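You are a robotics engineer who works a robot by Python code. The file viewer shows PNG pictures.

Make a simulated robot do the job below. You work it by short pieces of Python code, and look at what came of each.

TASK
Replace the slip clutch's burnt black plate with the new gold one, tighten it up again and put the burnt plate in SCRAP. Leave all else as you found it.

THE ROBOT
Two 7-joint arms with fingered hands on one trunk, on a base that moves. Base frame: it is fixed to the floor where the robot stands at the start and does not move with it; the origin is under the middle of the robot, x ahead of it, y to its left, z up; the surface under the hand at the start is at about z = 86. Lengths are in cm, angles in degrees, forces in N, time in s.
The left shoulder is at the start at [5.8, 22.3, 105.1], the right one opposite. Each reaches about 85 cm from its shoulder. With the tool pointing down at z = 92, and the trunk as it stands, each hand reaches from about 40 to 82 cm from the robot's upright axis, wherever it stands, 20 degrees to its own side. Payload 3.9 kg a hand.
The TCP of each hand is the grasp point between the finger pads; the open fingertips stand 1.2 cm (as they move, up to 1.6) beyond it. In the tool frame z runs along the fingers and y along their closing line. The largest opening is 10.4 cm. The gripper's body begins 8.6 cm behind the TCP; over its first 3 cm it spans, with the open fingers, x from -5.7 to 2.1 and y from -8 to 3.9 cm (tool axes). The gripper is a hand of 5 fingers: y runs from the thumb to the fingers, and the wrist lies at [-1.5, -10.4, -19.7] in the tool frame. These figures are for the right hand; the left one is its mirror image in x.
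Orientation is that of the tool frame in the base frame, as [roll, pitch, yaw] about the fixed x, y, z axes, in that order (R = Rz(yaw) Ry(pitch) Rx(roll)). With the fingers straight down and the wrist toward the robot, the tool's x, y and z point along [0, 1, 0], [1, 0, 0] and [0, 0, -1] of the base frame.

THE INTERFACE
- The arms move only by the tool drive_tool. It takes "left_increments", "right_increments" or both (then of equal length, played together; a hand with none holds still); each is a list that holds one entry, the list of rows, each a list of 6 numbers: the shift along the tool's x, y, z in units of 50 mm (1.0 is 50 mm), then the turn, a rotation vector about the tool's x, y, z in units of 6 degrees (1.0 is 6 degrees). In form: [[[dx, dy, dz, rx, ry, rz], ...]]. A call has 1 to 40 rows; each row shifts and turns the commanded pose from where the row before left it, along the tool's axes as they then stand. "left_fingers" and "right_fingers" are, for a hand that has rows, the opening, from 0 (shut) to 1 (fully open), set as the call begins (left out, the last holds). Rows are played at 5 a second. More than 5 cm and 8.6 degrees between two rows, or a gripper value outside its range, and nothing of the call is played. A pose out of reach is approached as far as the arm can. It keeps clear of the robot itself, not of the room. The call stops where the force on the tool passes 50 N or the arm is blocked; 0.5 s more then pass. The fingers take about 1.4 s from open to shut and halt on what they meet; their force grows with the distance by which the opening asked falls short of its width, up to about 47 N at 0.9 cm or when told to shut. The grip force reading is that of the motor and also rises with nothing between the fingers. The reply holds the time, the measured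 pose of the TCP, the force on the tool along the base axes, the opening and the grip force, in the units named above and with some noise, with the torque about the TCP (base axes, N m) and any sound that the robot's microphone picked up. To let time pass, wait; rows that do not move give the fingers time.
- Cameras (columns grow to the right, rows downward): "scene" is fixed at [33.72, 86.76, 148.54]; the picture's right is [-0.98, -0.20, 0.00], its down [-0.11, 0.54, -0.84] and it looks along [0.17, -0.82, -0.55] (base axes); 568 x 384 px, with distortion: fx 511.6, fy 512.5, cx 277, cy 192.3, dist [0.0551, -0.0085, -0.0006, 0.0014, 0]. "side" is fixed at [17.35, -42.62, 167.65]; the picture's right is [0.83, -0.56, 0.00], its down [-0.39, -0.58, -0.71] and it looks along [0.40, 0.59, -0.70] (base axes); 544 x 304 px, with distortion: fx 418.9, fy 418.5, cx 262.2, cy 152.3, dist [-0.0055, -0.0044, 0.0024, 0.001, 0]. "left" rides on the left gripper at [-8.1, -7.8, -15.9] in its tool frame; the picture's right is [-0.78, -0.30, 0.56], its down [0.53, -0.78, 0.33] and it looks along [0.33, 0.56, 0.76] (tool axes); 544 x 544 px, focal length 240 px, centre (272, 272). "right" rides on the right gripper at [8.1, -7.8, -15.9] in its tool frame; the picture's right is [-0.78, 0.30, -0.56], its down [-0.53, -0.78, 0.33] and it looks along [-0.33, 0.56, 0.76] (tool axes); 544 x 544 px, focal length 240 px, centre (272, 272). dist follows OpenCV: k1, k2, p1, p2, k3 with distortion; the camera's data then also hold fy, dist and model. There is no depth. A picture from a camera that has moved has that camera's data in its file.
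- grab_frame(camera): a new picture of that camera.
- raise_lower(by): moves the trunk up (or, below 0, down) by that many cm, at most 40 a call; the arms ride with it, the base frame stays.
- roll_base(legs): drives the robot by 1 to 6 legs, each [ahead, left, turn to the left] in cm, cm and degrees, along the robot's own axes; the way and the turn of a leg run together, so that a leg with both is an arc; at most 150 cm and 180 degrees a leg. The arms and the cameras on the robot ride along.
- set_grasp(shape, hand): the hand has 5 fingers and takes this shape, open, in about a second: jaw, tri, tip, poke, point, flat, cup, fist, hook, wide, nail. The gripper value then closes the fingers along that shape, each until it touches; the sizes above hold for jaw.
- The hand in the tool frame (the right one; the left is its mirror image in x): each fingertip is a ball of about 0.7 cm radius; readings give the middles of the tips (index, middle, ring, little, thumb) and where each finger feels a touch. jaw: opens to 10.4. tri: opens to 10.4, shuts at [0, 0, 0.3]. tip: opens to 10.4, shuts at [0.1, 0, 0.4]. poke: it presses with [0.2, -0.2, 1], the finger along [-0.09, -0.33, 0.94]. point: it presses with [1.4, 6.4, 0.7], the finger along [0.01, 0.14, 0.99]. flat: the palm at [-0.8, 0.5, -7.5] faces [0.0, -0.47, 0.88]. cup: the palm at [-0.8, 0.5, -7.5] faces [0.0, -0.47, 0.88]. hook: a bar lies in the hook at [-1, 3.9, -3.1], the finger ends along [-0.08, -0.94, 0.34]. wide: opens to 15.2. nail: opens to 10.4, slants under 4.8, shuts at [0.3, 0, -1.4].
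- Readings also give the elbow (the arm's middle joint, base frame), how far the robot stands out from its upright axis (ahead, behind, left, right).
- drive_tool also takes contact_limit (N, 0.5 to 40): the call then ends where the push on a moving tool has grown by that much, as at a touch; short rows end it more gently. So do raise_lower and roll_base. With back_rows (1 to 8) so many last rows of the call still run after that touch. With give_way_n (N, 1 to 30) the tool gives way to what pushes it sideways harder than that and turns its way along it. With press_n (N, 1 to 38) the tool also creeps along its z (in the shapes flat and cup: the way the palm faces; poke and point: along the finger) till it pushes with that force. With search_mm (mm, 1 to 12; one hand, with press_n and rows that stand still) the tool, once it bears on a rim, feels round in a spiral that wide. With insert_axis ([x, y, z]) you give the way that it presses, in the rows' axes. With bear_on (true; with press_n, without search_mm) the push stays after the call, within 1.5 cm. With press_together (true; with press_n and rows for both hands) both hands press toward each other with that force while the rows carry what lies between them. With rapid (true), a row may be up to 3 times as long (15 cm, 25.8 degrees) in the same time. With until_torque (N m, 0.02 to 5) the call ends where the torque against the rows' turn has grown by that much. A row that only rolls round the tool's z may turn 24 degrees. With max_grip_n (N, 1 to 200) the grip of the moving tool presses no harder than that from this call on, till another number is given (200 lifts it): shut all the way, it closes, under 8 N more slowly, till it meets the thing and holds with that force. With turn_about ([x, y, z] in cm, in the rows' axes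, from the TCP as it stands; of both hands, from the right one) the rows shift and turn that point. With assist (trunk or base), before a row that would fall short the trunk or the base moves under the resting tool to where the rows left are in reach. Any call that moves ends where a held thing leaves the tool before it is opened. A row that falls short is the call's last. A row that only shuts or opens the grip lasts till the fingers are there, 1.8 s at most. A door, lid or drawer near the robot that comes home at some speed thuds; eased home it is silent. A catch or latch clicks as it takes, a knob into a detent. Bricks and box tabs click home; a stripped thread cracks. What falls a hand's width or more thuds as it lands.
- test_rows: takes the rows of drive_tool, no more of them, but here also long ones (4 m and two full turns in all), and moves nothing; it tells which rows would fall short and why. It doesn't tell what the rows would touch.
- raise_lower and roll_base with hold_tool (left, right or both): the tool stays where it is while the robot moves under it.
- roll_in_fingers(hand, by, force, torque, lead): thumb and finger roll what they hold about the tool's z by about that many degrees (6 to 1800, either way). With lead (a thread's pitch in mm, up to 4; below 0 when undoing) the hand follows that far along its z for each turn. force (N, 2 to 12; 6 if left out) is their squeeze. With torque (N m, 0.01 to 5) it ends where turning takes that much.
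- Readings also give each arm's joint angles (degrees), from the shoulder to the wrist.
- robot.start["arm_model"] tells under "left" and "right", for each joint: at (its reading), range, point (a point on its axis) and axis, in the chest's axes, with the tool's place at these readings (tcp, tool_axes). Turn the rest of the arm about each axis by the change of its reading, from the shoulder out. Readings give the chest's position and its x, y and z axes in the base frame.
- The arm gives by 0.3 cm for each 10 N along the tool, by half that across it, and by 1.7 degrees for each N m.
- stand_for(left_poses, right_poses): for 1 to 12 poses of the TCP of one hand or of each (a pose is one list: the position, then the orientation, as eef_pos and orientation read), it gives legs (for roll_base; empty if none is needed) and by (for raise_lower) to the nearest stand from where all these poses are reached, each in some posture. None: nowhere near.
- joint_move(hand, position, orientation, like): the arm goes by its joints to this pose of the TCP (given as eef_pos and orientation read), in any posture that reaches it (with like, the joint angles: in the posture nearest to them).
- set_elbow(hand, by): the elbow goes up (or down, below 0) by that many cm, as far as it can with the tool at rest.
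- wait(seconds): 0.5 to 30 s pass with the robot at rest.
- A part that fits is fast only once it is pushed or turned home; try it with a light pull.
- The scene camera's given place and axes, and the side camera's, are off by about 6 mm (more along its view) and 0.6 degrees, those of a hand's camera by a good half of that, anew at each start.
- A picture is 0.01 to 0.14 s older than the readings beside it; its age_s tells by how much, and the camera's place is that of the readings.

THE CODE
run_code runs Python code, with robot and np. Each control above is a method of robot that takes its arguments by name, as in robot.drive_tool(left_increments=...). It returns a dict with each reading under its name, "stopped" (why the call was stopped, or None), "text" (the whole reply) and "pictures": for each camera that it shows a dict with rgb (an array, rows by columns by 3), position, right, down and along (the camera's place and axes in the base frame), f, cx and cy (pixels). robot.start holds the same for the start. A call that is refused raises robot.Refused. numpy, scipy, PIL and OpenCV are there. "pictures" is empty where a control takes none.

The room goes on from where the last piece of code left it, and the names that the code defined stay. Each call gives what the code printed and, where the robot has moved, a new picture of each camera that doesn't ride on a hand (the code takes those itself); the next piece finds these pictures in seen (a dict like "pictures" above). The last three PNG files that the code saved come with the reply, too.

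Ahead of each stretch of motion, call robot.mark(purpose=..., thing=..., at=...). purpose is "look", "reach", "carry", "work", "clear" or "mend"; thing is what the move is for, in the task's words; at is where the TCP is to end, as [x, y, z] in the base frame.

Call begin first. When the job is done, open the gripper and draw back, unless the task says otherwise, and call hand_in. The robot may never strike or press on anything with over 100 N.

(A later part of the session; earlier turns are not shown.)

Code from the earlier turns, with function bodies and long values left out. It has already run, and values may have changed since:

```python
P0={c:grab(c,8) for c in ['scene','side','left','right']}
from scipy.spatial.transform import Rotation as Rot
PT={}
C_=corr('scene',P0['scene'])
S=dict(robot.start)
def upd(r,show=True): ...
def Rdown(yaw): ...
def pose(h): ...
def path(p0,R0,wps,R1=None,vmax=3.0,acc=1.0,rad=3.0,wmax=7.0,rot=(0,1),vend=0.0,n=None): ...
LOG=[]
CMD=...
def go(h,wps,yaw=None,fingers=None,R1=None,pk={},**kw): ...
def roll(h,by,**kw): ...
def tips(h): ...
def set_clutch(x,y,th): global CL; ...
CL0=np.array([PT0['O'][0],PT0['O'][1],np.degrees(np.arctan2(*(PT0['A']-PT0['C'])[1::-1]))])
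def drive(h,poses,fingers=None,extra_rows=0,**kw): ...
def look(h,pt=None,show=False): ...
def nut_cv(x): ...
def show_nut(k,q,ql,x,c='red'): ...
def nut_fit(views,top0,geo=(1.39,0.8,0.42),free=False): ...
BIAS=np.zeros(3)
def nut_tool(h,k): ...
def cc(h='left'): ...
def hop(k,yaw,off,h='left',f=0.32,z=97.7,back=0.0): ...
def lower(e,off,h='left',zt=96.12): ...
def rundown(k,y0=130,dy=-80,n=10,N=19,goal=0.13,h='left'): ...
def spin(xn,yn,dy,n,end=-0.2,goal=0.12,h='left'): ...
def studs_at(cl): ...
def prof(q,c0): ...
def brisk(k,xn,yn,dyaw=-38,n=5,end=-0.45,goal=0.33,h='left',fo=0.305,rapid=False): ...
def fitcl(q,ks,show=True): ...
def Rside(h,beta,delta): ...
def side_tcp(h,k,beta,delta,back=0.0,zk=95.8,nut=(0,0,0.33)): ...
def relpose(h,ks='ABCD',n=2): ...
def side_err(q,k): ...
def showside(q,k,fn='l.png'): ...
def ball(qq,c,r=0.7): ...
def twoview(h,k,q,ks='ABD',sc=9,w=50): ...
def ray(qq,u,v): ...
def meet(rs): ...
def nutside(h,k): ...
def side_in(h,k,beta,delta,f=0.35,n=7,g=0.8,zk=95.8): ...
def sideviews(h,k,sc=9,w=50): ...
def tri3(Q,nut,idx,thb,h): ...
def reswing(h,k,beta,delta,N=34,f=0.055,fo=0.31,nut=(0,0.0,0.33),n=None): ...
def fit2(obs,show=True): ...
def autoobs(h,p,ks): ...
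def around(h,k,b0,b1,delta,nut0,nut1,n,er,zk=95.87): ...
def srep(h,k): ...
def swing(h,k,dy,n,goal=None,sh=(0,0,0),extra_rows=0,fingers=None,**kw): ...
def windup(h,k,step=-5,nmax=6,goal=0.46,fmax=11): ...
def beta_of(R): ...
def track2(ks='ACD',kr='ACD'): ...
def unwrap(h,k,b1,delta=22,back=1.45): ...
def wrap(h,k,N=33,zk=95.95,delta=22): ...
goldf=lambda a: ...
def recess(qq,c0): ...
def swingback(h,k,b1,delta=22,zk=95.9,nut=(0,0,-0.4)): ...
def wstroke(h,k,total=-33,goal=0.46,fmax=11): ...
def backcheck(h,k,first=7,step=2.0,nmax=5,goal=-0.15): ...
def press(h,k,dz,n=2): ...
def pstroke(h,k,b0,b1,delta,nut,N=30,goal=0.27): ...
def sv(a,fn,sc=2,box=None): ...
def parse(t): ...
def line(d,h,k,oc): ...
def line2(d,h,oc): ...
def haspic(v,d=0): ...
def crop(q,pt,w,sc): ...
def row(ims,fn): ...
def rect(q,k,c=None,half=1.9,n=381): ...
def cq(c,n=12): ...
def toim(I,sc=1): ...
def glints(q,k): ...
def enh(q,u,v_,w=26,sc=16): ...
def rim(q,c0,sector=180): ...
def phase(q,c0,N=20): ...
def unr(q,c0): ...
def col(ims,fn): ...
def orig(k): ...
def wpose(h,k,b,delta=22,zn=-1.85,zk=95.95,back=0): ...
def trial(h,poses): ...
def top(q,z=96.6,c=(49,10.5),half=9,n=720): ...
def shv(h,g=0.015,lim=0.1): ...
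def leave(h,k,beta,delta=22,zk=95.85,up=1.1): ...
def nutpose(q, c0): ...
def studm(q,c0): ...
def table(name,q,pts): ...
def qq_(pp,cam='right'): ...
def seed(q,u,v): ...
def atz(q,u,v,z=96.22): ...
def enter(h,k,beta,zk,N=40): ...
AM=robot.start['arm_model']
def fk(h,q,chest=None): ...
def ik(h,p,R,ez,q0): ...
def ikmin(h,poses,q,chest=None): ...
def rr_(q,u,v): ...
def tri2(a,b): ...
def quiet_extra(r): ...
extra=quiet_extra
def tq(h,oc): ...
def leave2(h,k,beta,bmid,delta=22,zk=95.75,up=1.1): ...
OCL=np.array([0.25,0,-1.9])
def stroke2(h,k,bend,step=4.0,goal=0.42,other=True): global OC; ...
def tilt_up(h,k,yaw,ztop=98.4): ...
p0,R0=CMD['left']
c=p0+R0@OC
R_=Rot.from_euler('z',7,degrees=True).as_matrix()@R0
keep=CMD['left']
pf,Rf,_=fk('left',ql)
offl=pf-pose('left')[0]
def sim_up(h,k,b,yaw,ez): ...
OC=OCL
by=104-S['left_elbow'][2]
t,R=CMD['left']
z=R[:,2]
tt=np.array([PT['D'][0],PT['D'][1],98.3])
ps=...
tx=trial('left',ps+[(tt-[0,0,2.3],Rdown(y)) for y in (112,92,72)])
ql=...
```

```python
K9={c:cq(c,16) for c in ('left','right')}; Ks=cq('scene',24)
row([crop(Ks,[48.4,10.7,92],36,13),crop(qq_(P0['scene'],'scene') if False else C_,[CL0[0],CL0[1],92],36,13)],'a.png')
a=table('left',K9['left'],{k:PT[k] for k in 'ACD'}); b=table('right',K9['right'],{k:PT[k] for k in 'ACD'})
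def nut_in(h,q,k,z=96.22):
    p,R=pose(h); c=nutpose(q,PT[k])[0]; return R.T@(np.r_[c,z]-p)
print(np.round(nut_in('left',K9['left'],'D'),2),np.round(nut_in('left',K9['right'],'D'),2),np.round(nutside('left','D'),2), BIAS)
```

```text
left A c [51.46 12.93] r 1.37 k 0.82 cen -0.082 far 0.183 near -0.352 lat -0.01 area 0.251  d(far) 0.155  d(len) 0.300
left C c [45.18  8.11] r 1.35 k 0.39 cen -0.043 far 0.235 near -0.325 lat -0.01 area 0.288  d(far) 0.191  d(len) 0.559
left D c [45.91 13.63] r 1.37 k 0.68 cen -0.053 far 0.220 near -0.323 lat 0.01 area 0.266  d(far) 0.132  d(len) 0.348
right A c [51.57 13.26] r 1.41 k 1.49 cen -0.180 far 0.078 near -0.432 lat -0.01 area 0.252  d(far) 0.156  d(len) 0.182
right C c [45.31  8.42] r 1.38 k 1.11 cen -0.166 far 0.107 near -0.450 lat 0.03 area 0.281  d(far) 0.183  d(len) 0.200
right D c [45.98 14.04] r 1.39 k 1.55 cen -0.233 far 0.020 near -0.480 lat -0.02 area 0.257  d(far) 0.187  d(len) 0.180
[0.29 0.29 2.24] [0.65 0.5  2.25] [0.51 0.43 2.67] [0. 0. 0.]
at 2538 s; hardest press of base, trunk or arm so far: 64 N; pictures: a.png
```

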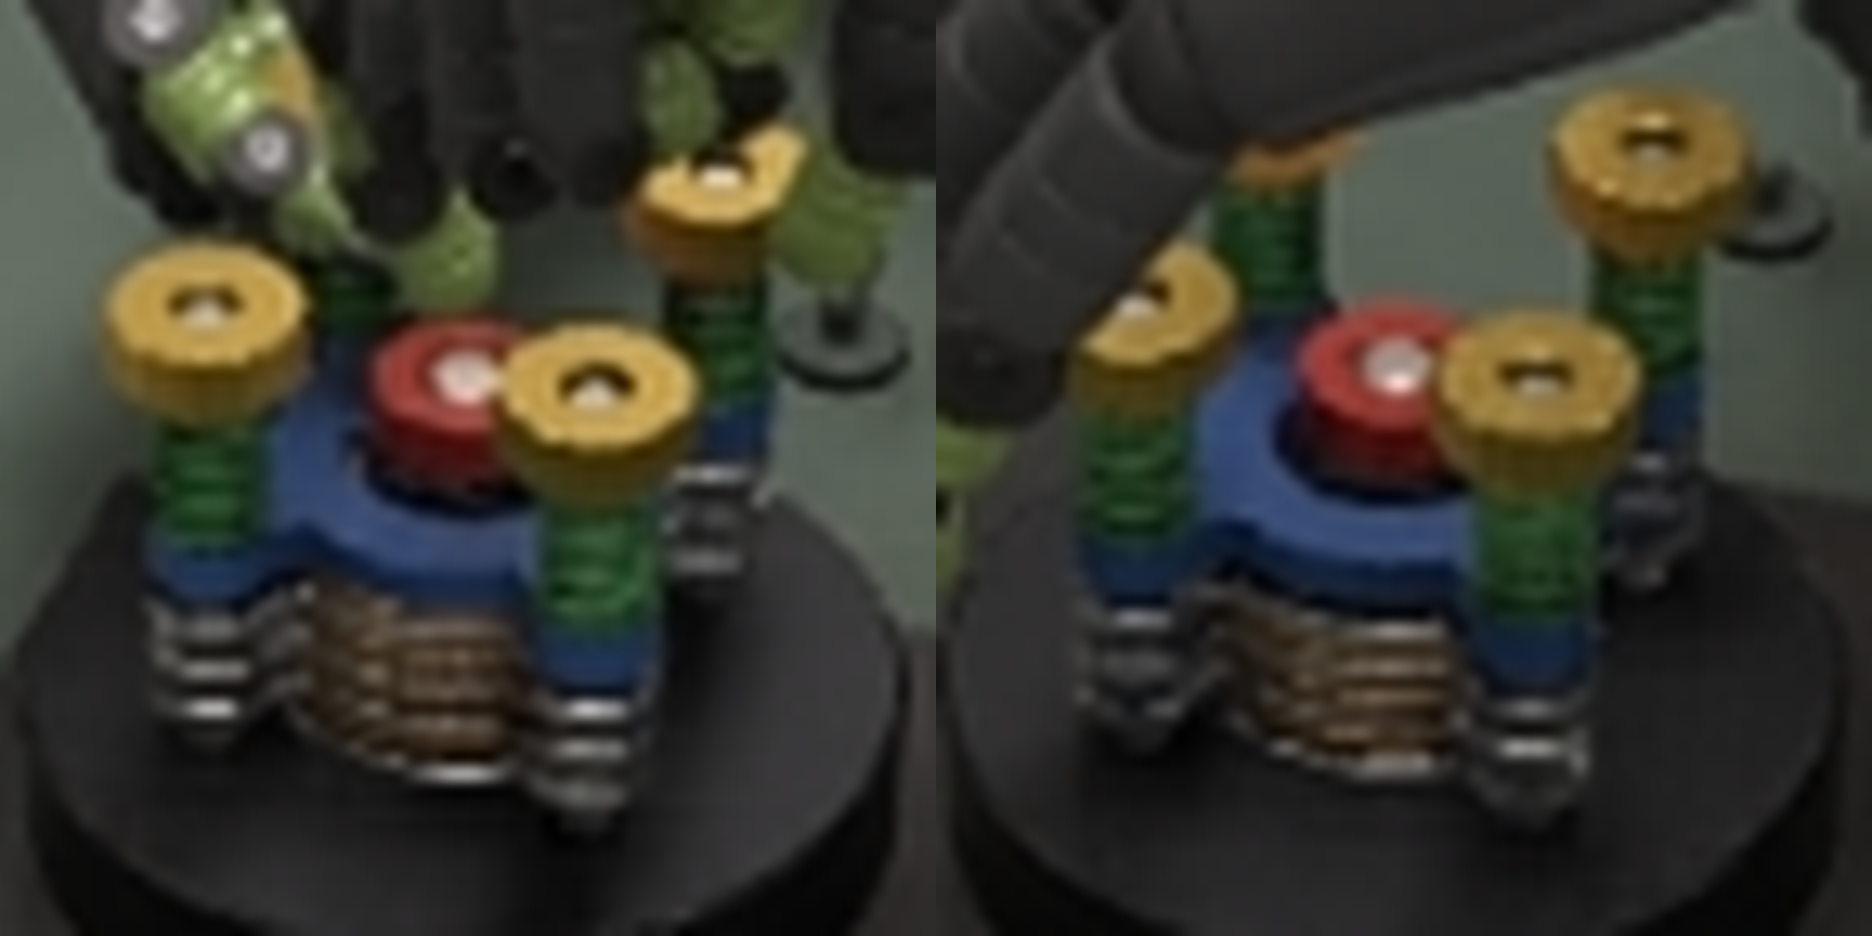

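```python
robot.mark(purpose='mend',thing='slip clutch nut D: undo',at=[45.95,13.75,96.25])
p0,R0=CMD['left']; pm,Rm=pose('left'); d=Rm@np.array([0.42-0.03,0.37+0.1,0]); d[2]=96.25-pm[2]
r=go('left',[p0+d*[1,1,0.35],p0+d],pk=dict(vmax=0.8,acc=0.4,rad=0.6),contact_limit=4)
if not r['stopped']:
    q=cq('left',3); print(np.round(nut_in('left',q,'D'),2),np.round(nutside('left','D'),2))
    r=roll('left',-400,force=6); print(S['left_force'],S['right_force'])
    q=cq('left',6); print(np.round(nut_in('left',q,'D',96.4),2)); table('left',q,{'D':PT['D']})
    row([crop(q,PT['D'],50,8),crop(cq('right',3),PT['D'],50,8)],'b.png')
```

```text
left t 2539.7 pos [46.05, 13.81, 96.39] ori [-180.0, -0.8, 111.4] F [0.6, 0.1, 0.3] T [0.02, -0.01, -0.03] gap 3.59 grip 0.1 stopped None
    err [-0.05 -0.27  0.3 ]
[ 0.01 -0.16  0.17] [ 0.1  -0.06  0.59]
left t 2562.6 pos [46.07, 13.85, 96.35] ori [-180.0, -0.8, 111.4] F [-0.2, -0.4, -1.1] T [0.03, -0.02, -0.01] gap 3.2 grip 0.1 stopped None
    ['fingers rolled: -398.0', 'strokes: 10']
    tips [-0.72, 2.24, 0.43] [0.68, -2.2, 0.22]
[-0.2, -0.4, -1.1] [-3.4, 1.2, -3.5]
[ 0.1  -0.07 -0.05]
left D c [45.96 13.92] r 1.39 k 0.73 cen 0.251 far 0.296 near 0.233 lat -0.43 area 0.018  d(far) 0.019  d(len) 0.982
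at 2563 s; hardest press of base, trunk or arm so far: 64 N; pictures: scene, side, b.png
```

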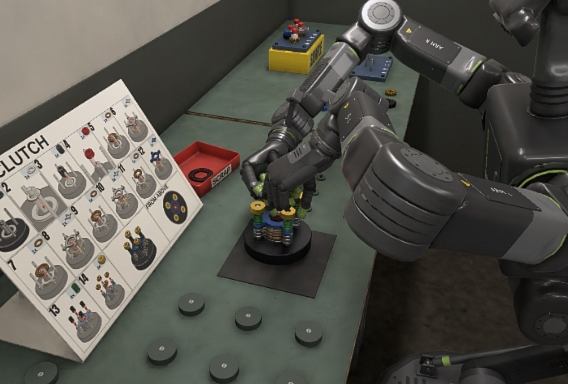

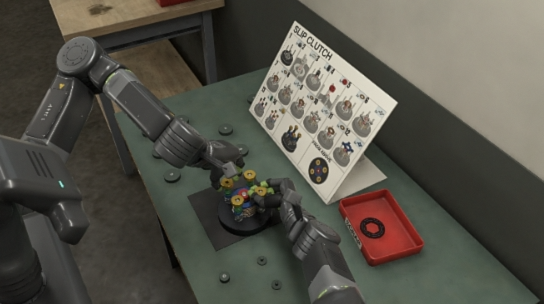

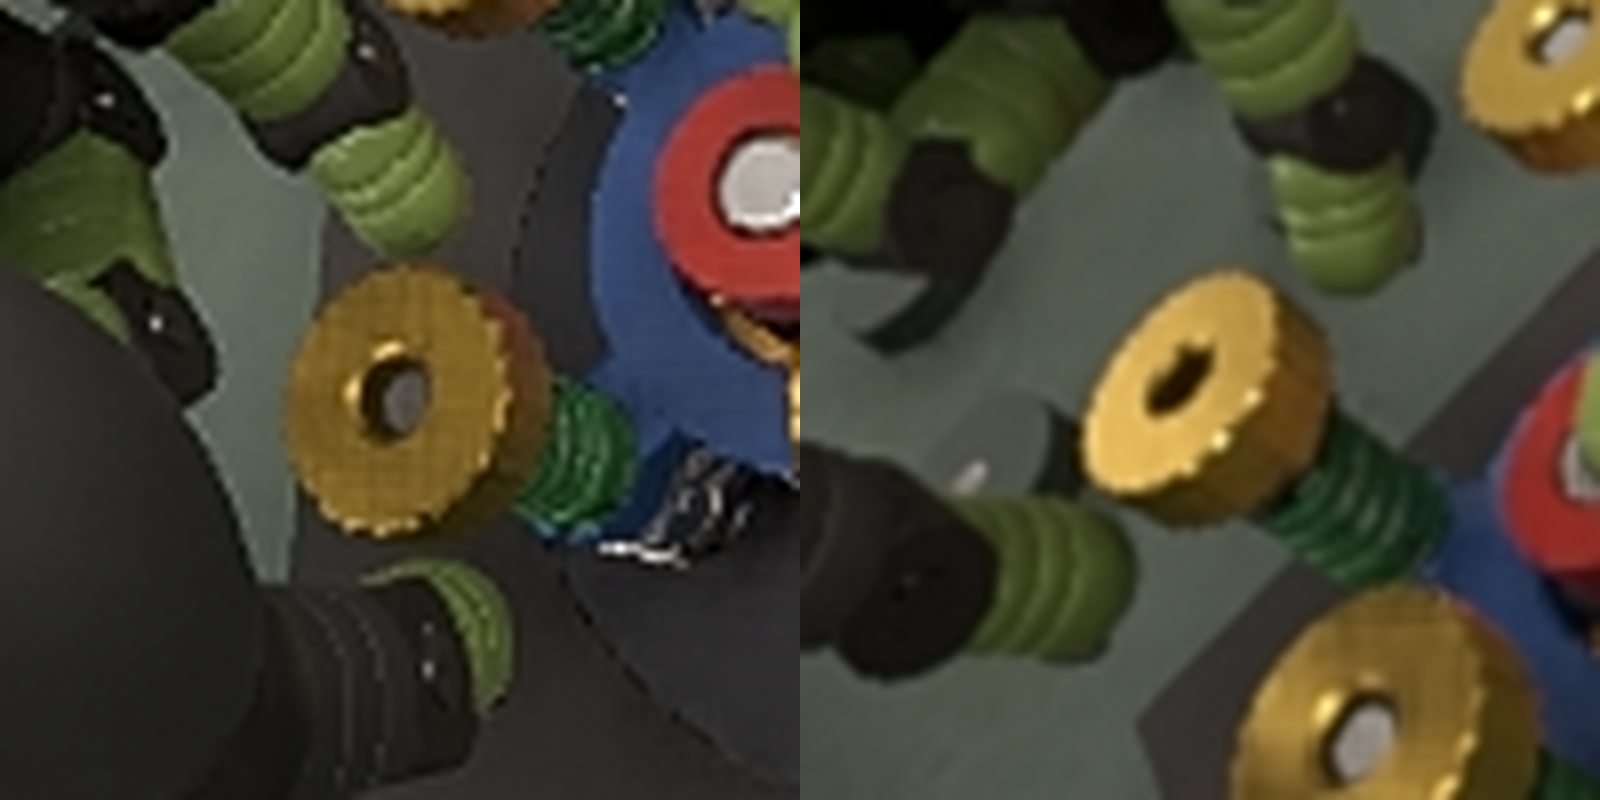

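```python
def nut_z(k,z0):
    q=cq('right',4); best=None
    # height of the nut top from the oblique right camera, the stud axis being known from nut C's offset
    c=nutpose(q,np.r_[PT[k][:2]+(z0-96.22)*(PT[k][:2]-q['position'][:2])/(q['position'][2]-z0),0])[0]
    return c,q
c_ref=np.array([45.98,14.04])
def rise():
    q=cq('right',4); v=c_ref-q['position'][:2]; L=np.linalg.norm(v); v/=L; H=q['position'][2]-96.22; out=[]
    c=nutpose(q,np.r_[c_ref+v*guess*L/H,0])[0]; cC=nutpose(q,PT['C'])[0]; s=((c-c_ref)-(cC-np.array([45.31,8.42])))@v
    return s*H/(L+s),q
guess=0.25; print('rise %.2f'%rise()[0])
p0,R0=CMD['left']; drive('left',[(p0+[0,0,0.2],R0)])
r=roll('left',-400,force=6); guess=0.5; z,q=rise(); print('rise %.2f'%z)
ql=cq('left',4); print(np.round(nut_in('left',ql,'D',96.22+z),2))
row([crop(ql,PT['D'],50,8),crop(q,PT['D'],50,8)],'b.png')
```

```text
rise 0.23
left t 2563.2 pos [46.03, 13.91, 96.56] ori [179.9, -0.8, 111.2] F [0.6, -0.2, 0.5] T [0.0, 0.02, 0.03] gap 3.29 grip 0.1 stopped None
    err [-0.07 -0.17  0.31]
left t 2588.0 pos [46.03, 13.91, 96.56] ori [179.8, -0.8, 111.3] F [1.3, 0.4, 0.3] T [-0.01, 0.02, 0.01] gap 2.68 grip 0.2 stopped None
    ['fingers rolled: -402.0', 'strokes: 11']
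    tips [-0.76, 2.14, 0.31] [0.79, -2.15, 0.33]
rise 0.41
[-0.04 -0.01 -0.08]
at 2588 s; hardest press of base, trunk or arm so far: 64 N; pictures: scene, side, b.png
```

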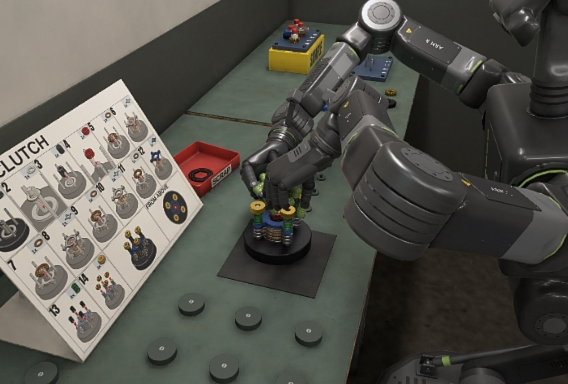

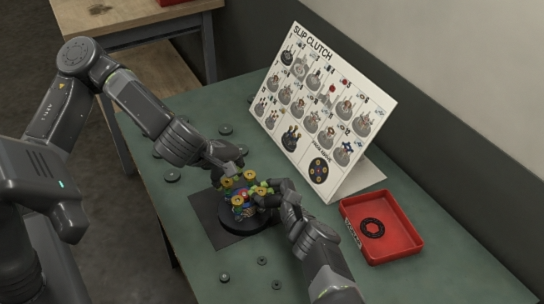

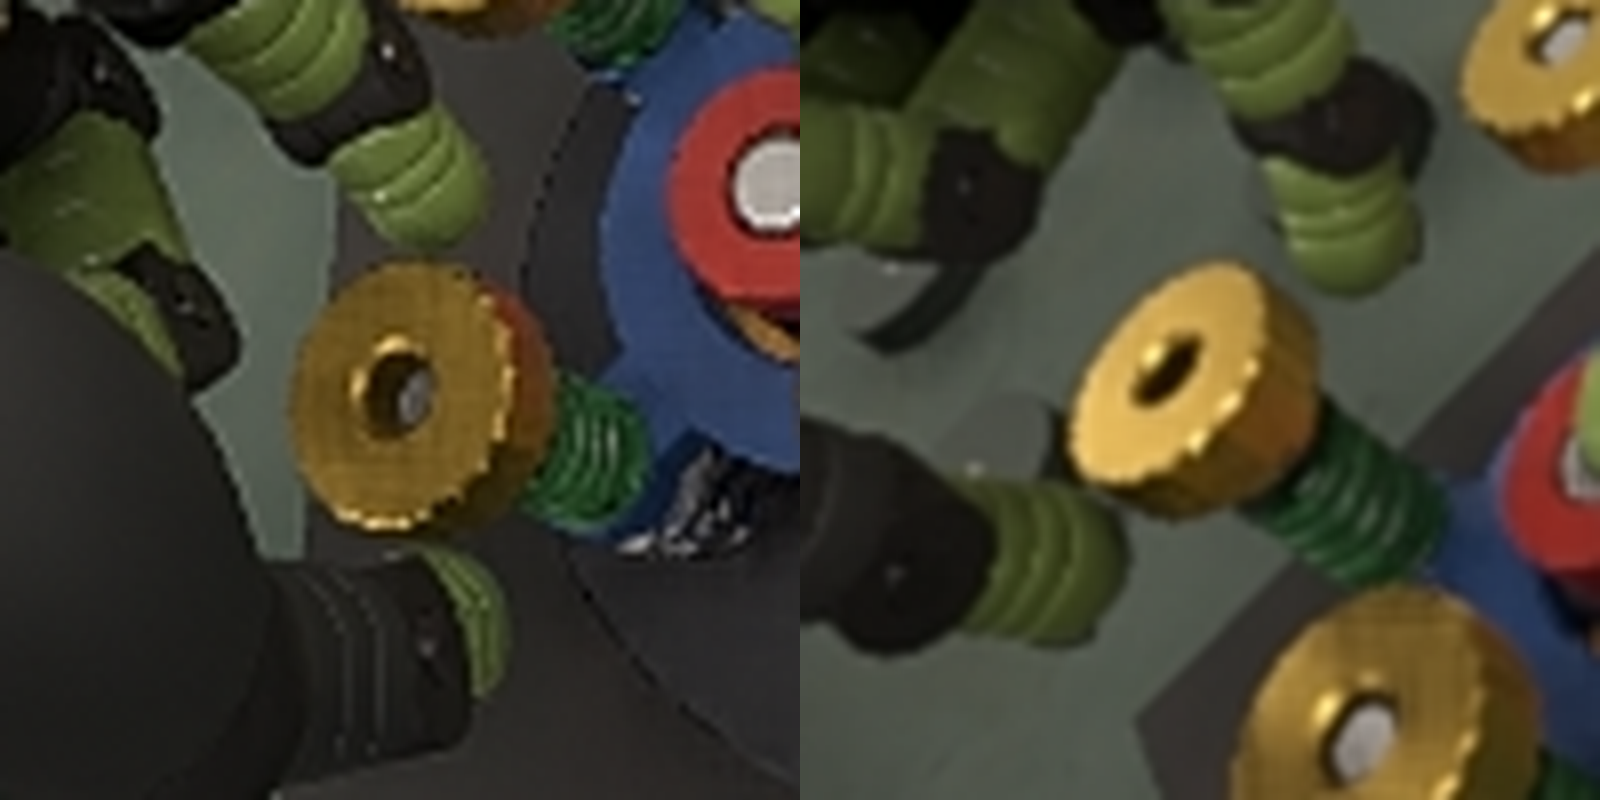

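```python
p0,R0=CMD['left']
r=roll('left',-900,lead=-2.0,force=6); print(r['stopped'])
guess=0.65; z,q=rise(); print('rise %.2f'%z)
ql=cq('left',4); print(np.round(nut_in('left',ql,'D',96.22+z),2),S['left_force'],S['left_grasp_force'])
row([crop(ql,PT['D'],50,8),crop(q,PT['D'],50,8)],'b.png')
```

```text
left t 2634.9 pos [45.98, 13.75, 97.45] ori [179.0, 0.4, -157.4] F [-0.1, -0.6, -0.9] T [-0.02, -0.01, 0.0] gap 2.46 grip 6.7 stopped it has come off its thread and is still held
    ['fingers rolled: -630.0', 'strokes: 5', 'stopped: it has come off its thread and is still held']
    tips [0.0, 1.78, 0.41] [-0.05, -1.94, 0.26]
it has come off its thread and is still held
rise 0.81
[0.32 0.17 0.42] [-0.1, -0.6, -0.9] 6.7
at 2635 s; hardest press of base, trunk or arm so far: 64 N; pictures: scene, side, b.png
```

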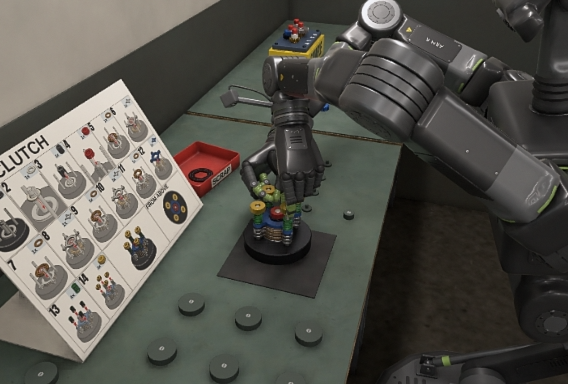

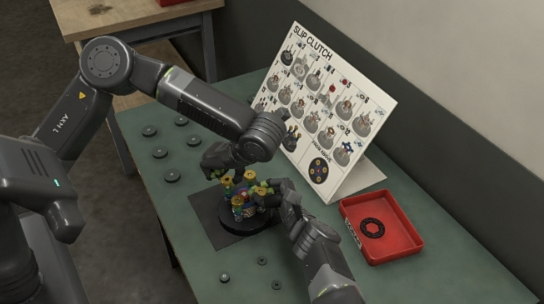

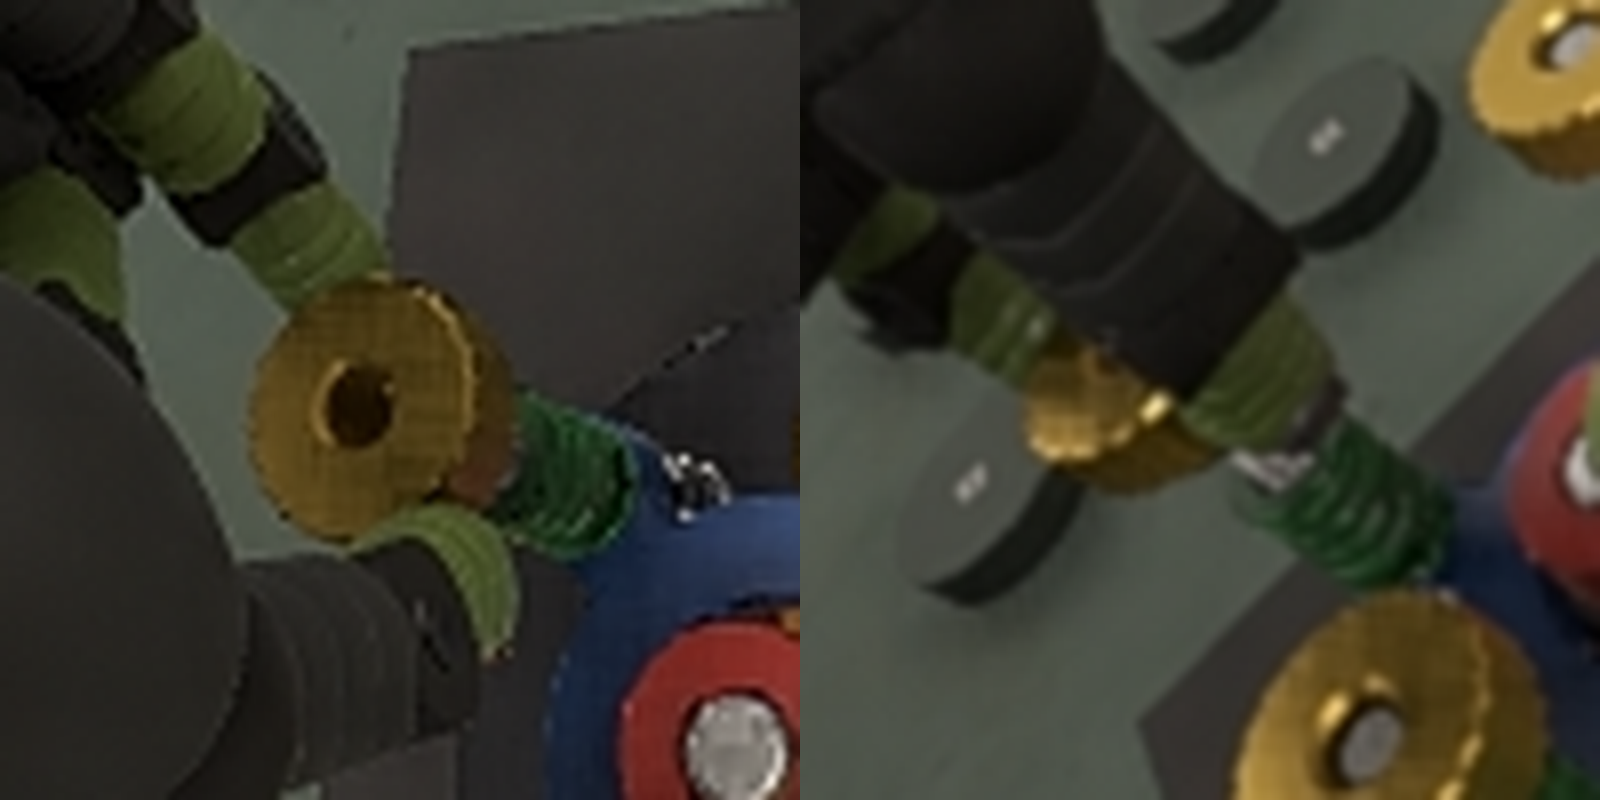

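```python
CMD['left']=pose('left')
Ka={c:cq(c,10) for c in ('left','right')}; Ks=cq('scene',16)
pm,Rm=pose('left')
def nutpose_z(q,c0,z):
    k=(q['position'][2]-96.22)/(q['position'][2]-z); c=q['position'][:2]+(np.array(c0[:2])-q['position'][:2])*k
    c,r=nutpose(q,np.r_[c,0]); return q['position'][:2]+(c-q['position'][:2])/k, r/k
for z in (97.2,97.45,97.7): print(z,[np.round(x,2) for x in nutpose_z(Ka['left'],pm,z)])
cs={k:nutpose(Ka['left'],PT[k])[0] for k in 'AC'}; print({k:np.round(v,2) for k,v in cs.items()})
m=(cs['A']+cs['C'])/2; d=(cs['A']-cs['C'])/2; print('stud D by the left camera',np.round(m+[-d[1],d[0]],2),'PT',np.round(PT['D'],2))
row([crop(Ks,[46,13.8,96],20,20),crop(Ka['right'],[46,13.9,96.2],32,12)],'a.png'); sv(Ka['left']['rgb'],'l.png',2)
print(S['left_joint angles'],S['left_elbow'])
```

```text
97.2 [array([46.11, 13.61]), np.float64(1.42)]
97.45 [array([46.27, 13.54]), np.float64(1.39)]
97.7 [array([46.43, 13.47]), np.float64(1.37)]
{'A': array([51.76, 12.91]), 'C': array([45.52,  8.1 ])}
stud D by the left camera [46.24 13.62] PT [45.96 13.89 96.1 ]
[137.9, 11.1, -124.3, 87.4, 124.6, -109.2, 170.1] [31.52, 26.95, 124.95]
at 2635 s; hardest press of base, trunk or arm so far: 64 N; pictures: a.png, l.png
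```

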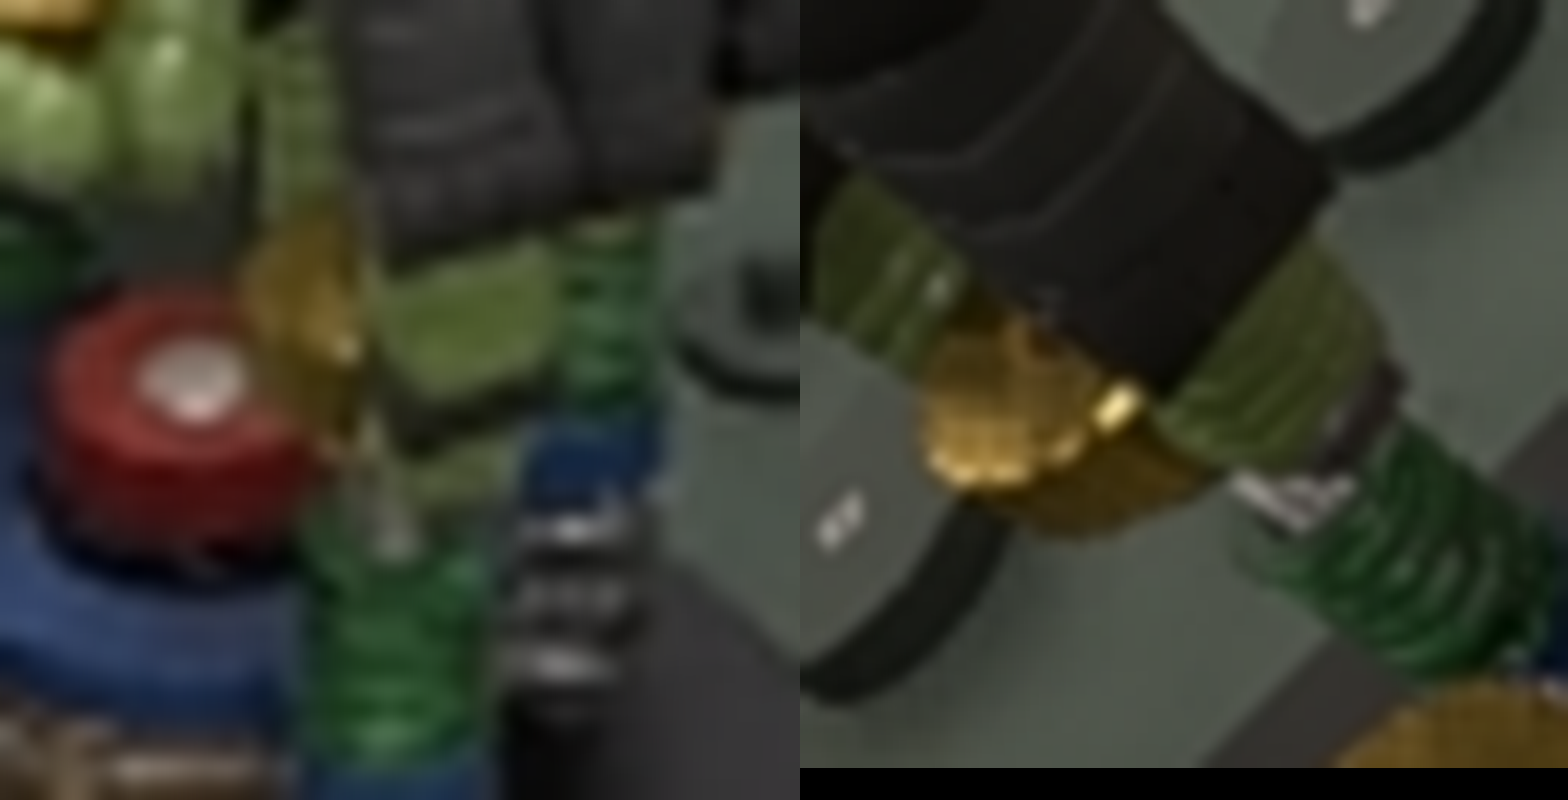

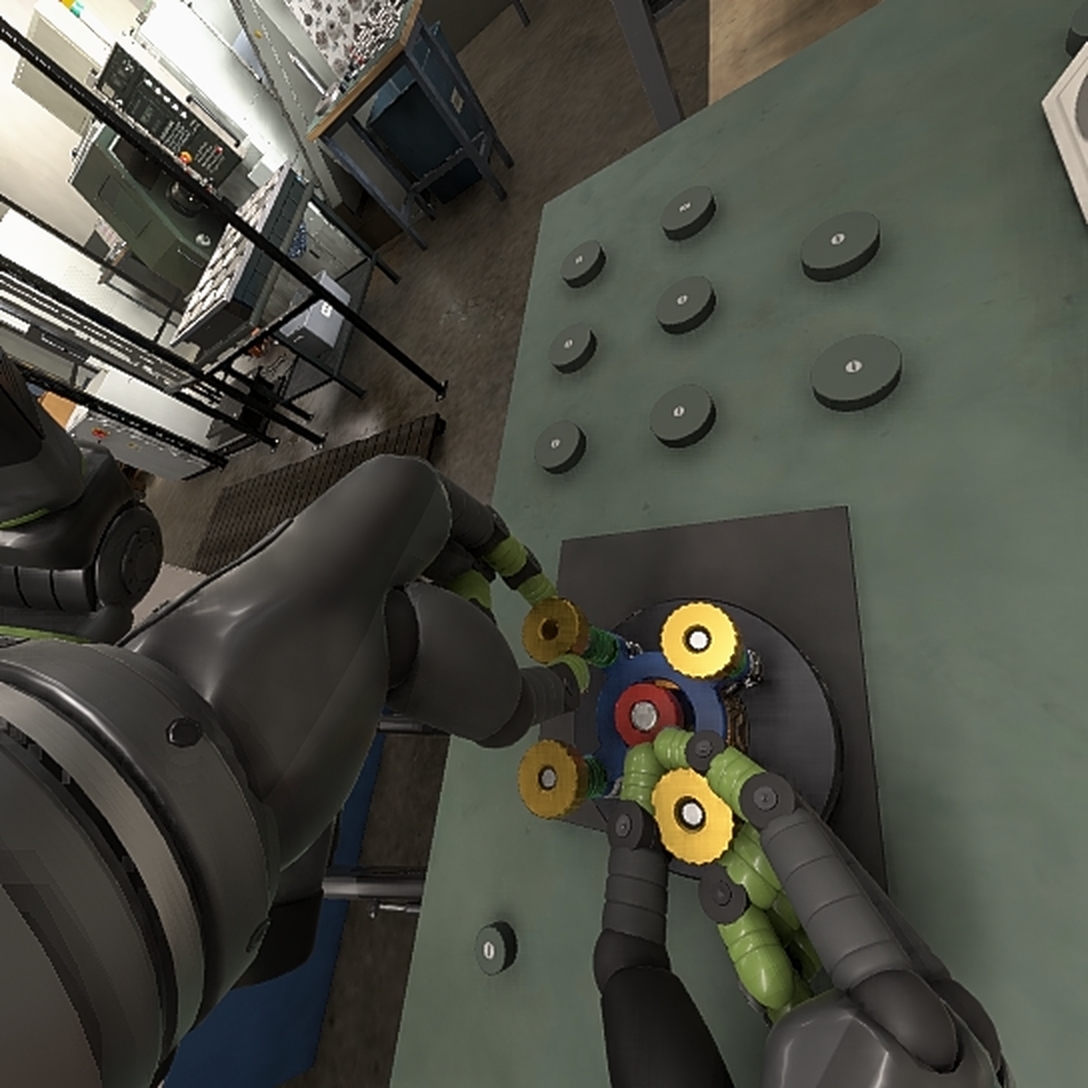

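```python
robot.mark(purpose='carry',thing='slip clutch nut D onto its stud',at=[46.0,13.8,96.8])
p0,R0=CMD['left']
r=drive('left',[(p0+[-0.02*min(i,2),0.03*min(i,2),-0.12*i],R0) for i in range(1,9)],contact_limit=3); tips('left')
Ka={c:cq(c,6) for c in ('left','right')}
for z in (96.7,96.85,97.0): print(z,[np.round(x,2) for x in nutpose_z(Ka['left'],pose('left')[0],z)])
cs={k:nutpose(Ka['left'],PT[k])[0] for k in 'AC'}; m=(cs['A']+cs['C'])/2; d=(cs['A']-cs['C'])/2; print('stud D',np.round(m+[-d[1],d[0]],2))
row([crop(Ka['left'],[46,13.9,96.2],32,12),crop(Ka['right'],[46,13.9,96.2],32,12)],'a.png')
```

```text
left t 2636.1 pos [46.04, 13.62, 97.43] ori [179.3, 0.3, -157.5] F [1.0, -3.5, 1.5] T [-0.05, -0.02, 0.0] gap 2.28 grip 39.7 stopped stopped in row 4 (left hand): the force on the tool changed by as much as was asked; the commanded pose now lies on the row's line, as far along as the tool got
    ["stopped in row 4 (left hand): the force on the tool changed by as much as was asked; the commanded pose now lies on the row's line, as far along as the tool got"]
    tips [0.05, 1.96, 0.25] [0.08, -1.48, 0.05] touch ['left_touch: [[0.0, 1.72, 0.31], -, -, -, [0.04, -0.94, 0.22]]'] []
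96.7 [array([45.57, 14.01]), np.float64(1.43)]
96.85 [array([45.66, 13.98]), np.float64(1.42)]
97.0 [array([45.76, 13.94]), np.float64(1.4)]
stud D [46.2  13.63]
at 2636 s; hardest press of base, trunk or arm so far: 64 N; pictures: scene, side, a.png
```

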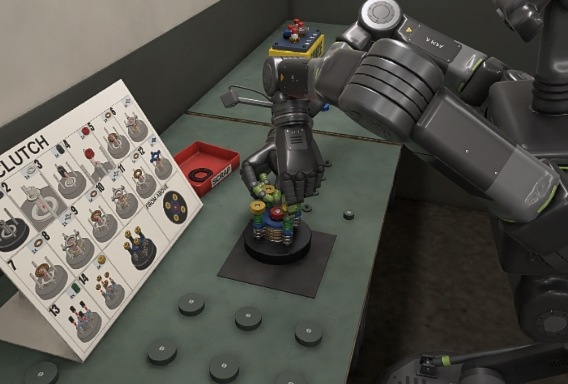

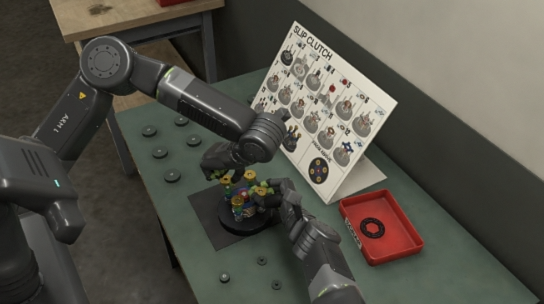

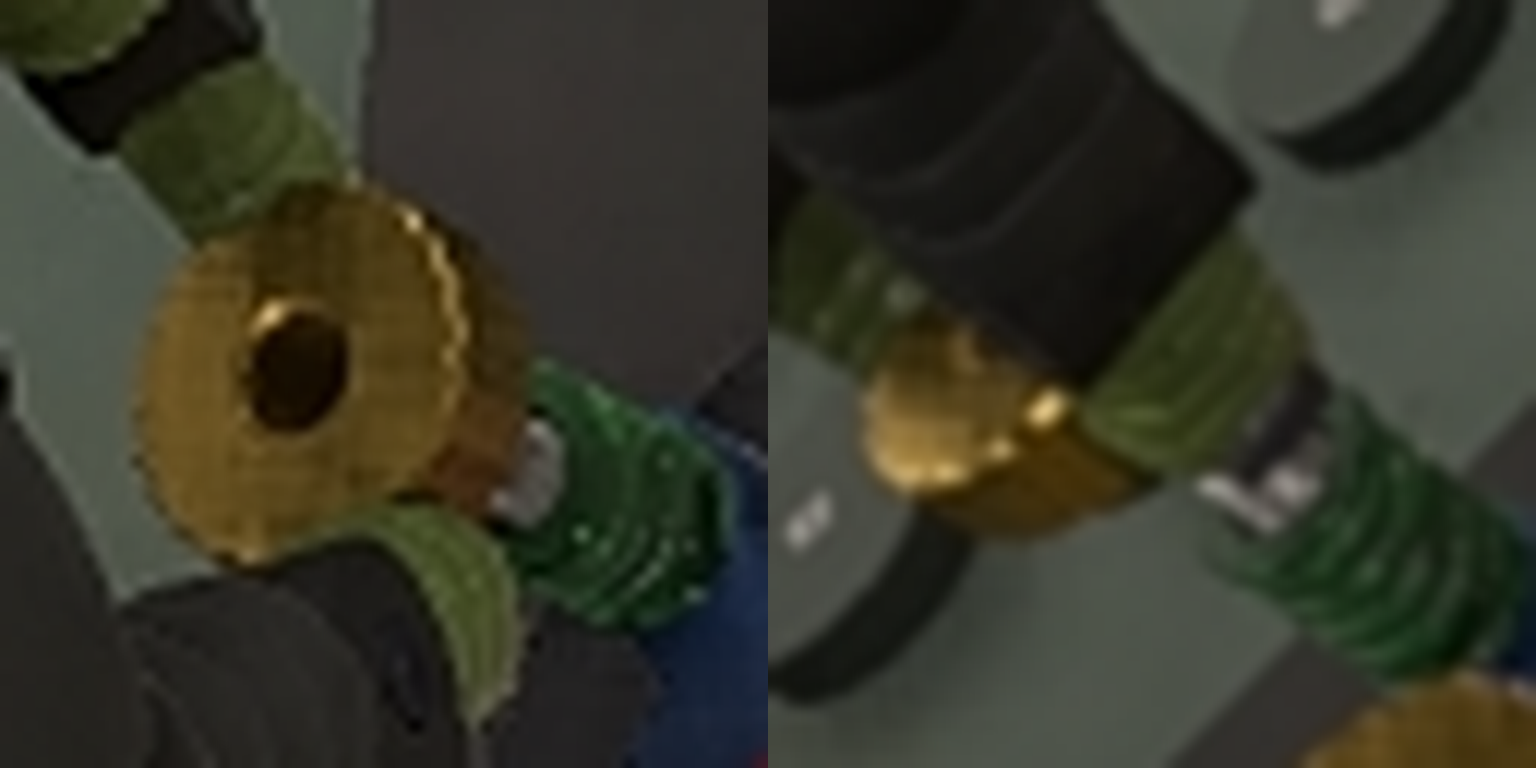

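```python
r=upd(robot.wait(seconds=0.5)); print([l for l in r['text'].split('\n') if l.startswith('left')])
Ka={c:cq(c,10) for c in ('left','right')}; Ks=cq('scene',16)
row([crop(Ka['left'],[46,13.9,96.6],30,10),crop(Ka['right'],[46,13.9,96.6],30,10),crop(Ks,[46,13.8,96],15,20)],'a.png')
```

```text
['left_eef_pos: [46.03, 13.62, 97.43]', 'left_orientation: [179.3, 0.3, -157.5]', 'left_force: [0.5, -3.5, 2.1]', 'left_mean force: [1.21, -3.69, 1.53]', 'left_torque: [-0.06, -0.02, -0.02]', 'left_finger_gap: 2.29', 'left_grasp_force: 40.0', 'left_shape: tip', 'left_fingertips: [[0.05, 1.96, 0.25], [0.81, -0.22, -5.83], [2.49, -0.41, -6.51], [3.65, -0.49, -7.0], [0.08, -1.48, 0.05]]', 'left_touch: [[-0.02, 1.66, 0.28], -, -, -, [-0.01, -1.02, 0.21]]', 'left_joint angles: [137.8, 11.2, -124.2, 87.6, 124.5, -108.9, 170.2]', 'left_elbow: [31.52, 27.14, 125.48]']
at 2637 s; hardest press of base, trunk or arm so far: 64 N; pictures: scene, side, a.png
```

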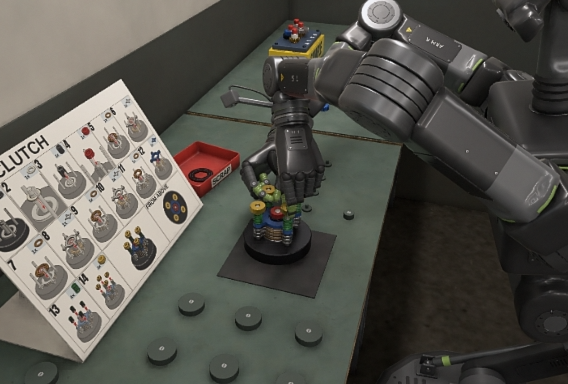

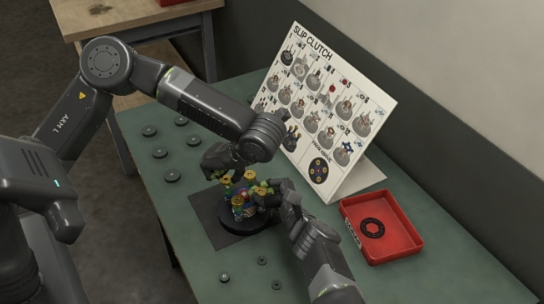

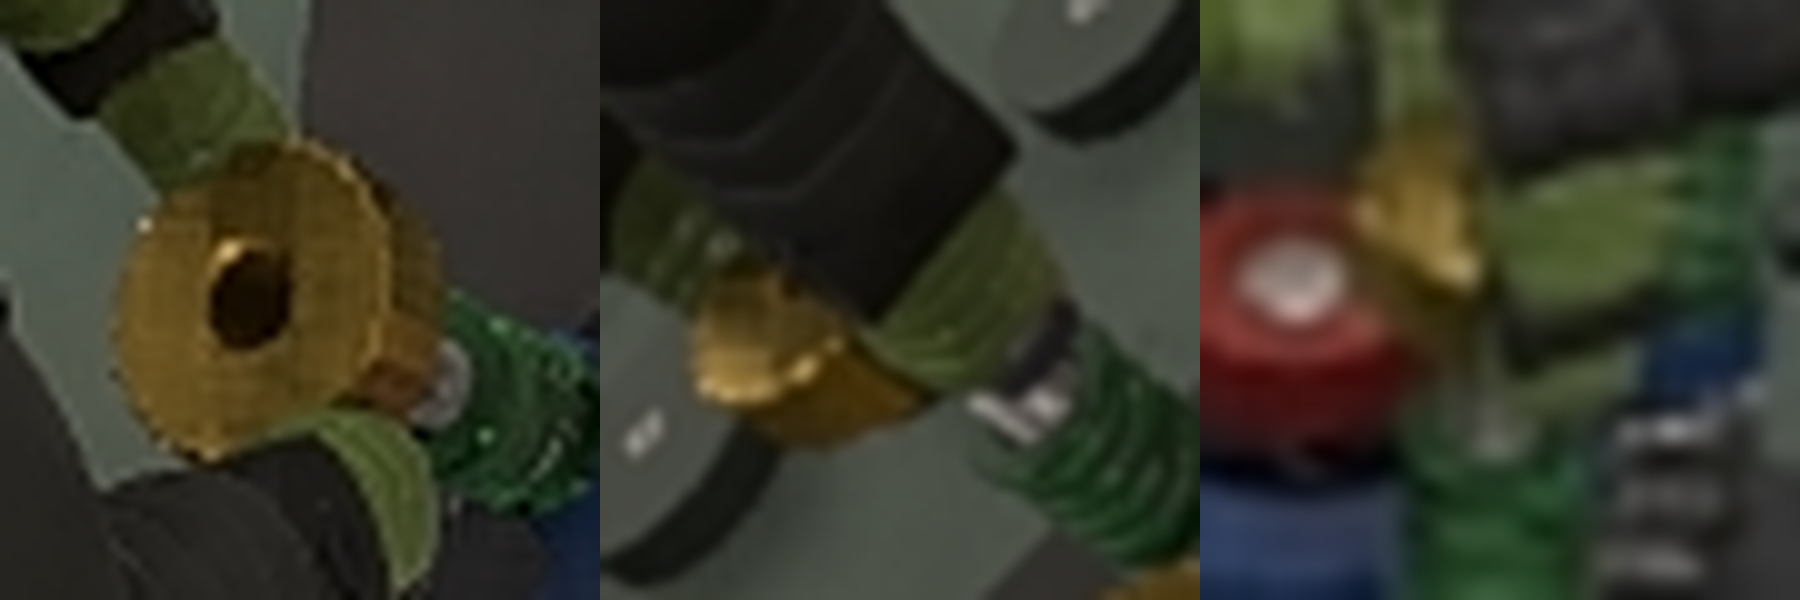

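```python
track2('AC','AC')
def shifted(q,ks):
    # remove each camera's own offset, using the nuts that are still in place
    d=np.mean([nutpose(q,PT[k])[0]-PT[k][:2] for k in ks],0); q=dict(q); q['position']=q['position']-[d[0],d[1],0]; return q
ql=shifted(Ka['left'],'AC'); qr=shifted(Ka['right'],'AC')
pm,Rm=pose('left')
x=nut_fit([ql,qr],np.array([pm[0],pm[1]+0.3,97.4])); b=nut_cv(x)[4]
print('top',np.round(x[:3],2),'tilt',np.round(np.degrees(x[3:]),1),'bottom',np.round(b,2),'stud',np.round(PT['D'],2))
show_nut('D',qr,ql,x)
```

```text
clutch [48.53 10.91 36.8 ] cam [-0.04 -0.38  0.03  0.09 -0.01  0.04  0.17  0.06 -0.09  0.01  0.01 -0.08] cost 19.2
    moved [ 0.72 -2.55 -2.4 ]
top [45.83 14.23 97.23] tilt [ 8.5 -1.4] bottom [45.65 14.26 96.04] stud [46.14 14.11 96.1 ]
at 2637 s; hardest press of base, trunk or arm so far: 64 N; pictures: w.png
```

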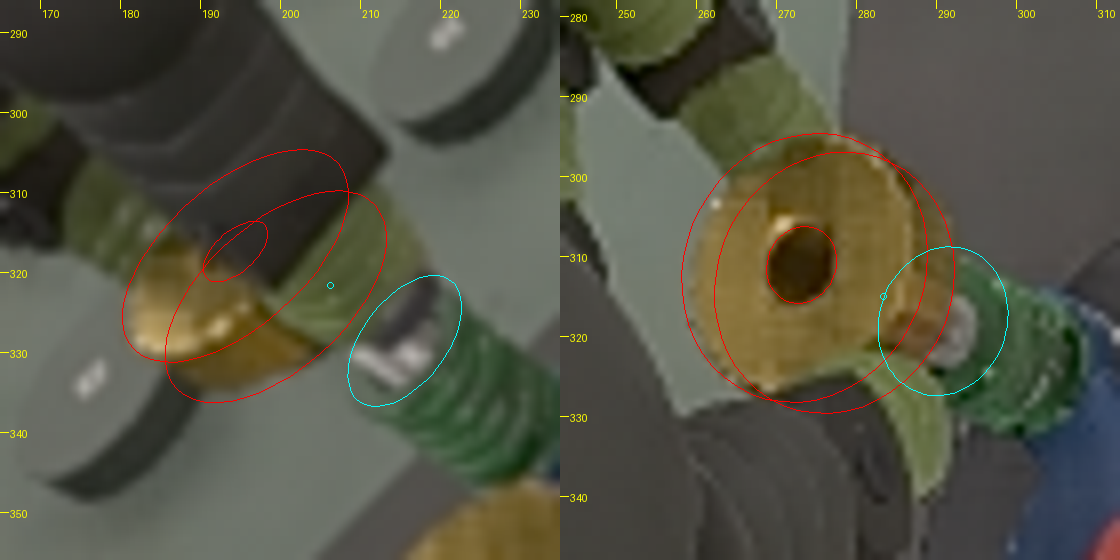

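```python
set_clutch(48.40,10.72,37.7)
robot.mark(purpose='mend',thing='slip clutch nut D: straighten it on its stud',at=[46.0,13.7,97.4])
CMD['left']=pose('left')
r=drive('left',[],None,extra_rows=3,max_grip_n=7); tips('left')
Kb={c:cq(c,10) for c in ('left','right')}; Ks=cq('scene',16)
row([crop(Kb['left'],[46,13.9,96.6],30,10),crop(Kb['right'],[46,13.9,96.6],30,10),crop(Ks,[46,13.8,96],15,20)],'a.png')
print(S['right_force'])
```

```text
left t 2637.7 pos [46.13, 13.96, 97.22] ori [179.0, 0.5, -157.4] F [-0.3, 0.0, -0.6] T [-0.01, -0.01, 0.03] gap 2.25 grip 8.0 stopped None
    err [ 0.1   0.34 -0.21]
    tips [-0.03, 1.77, 0.35] [-0.01, -1.96, 0.29] touch ['left_touch: [[0.0, 1.31, 0.41], -, -, -, [0.02, -1.32, 0.29]]'] ['left_mean force: [0.28, -1.38, 0.42]']
[-0.1, 1.0, 0.2]
at 2638 s; hardest press of base, trunk or arm so far: 64 N; pictures: scene, side, a.png
```

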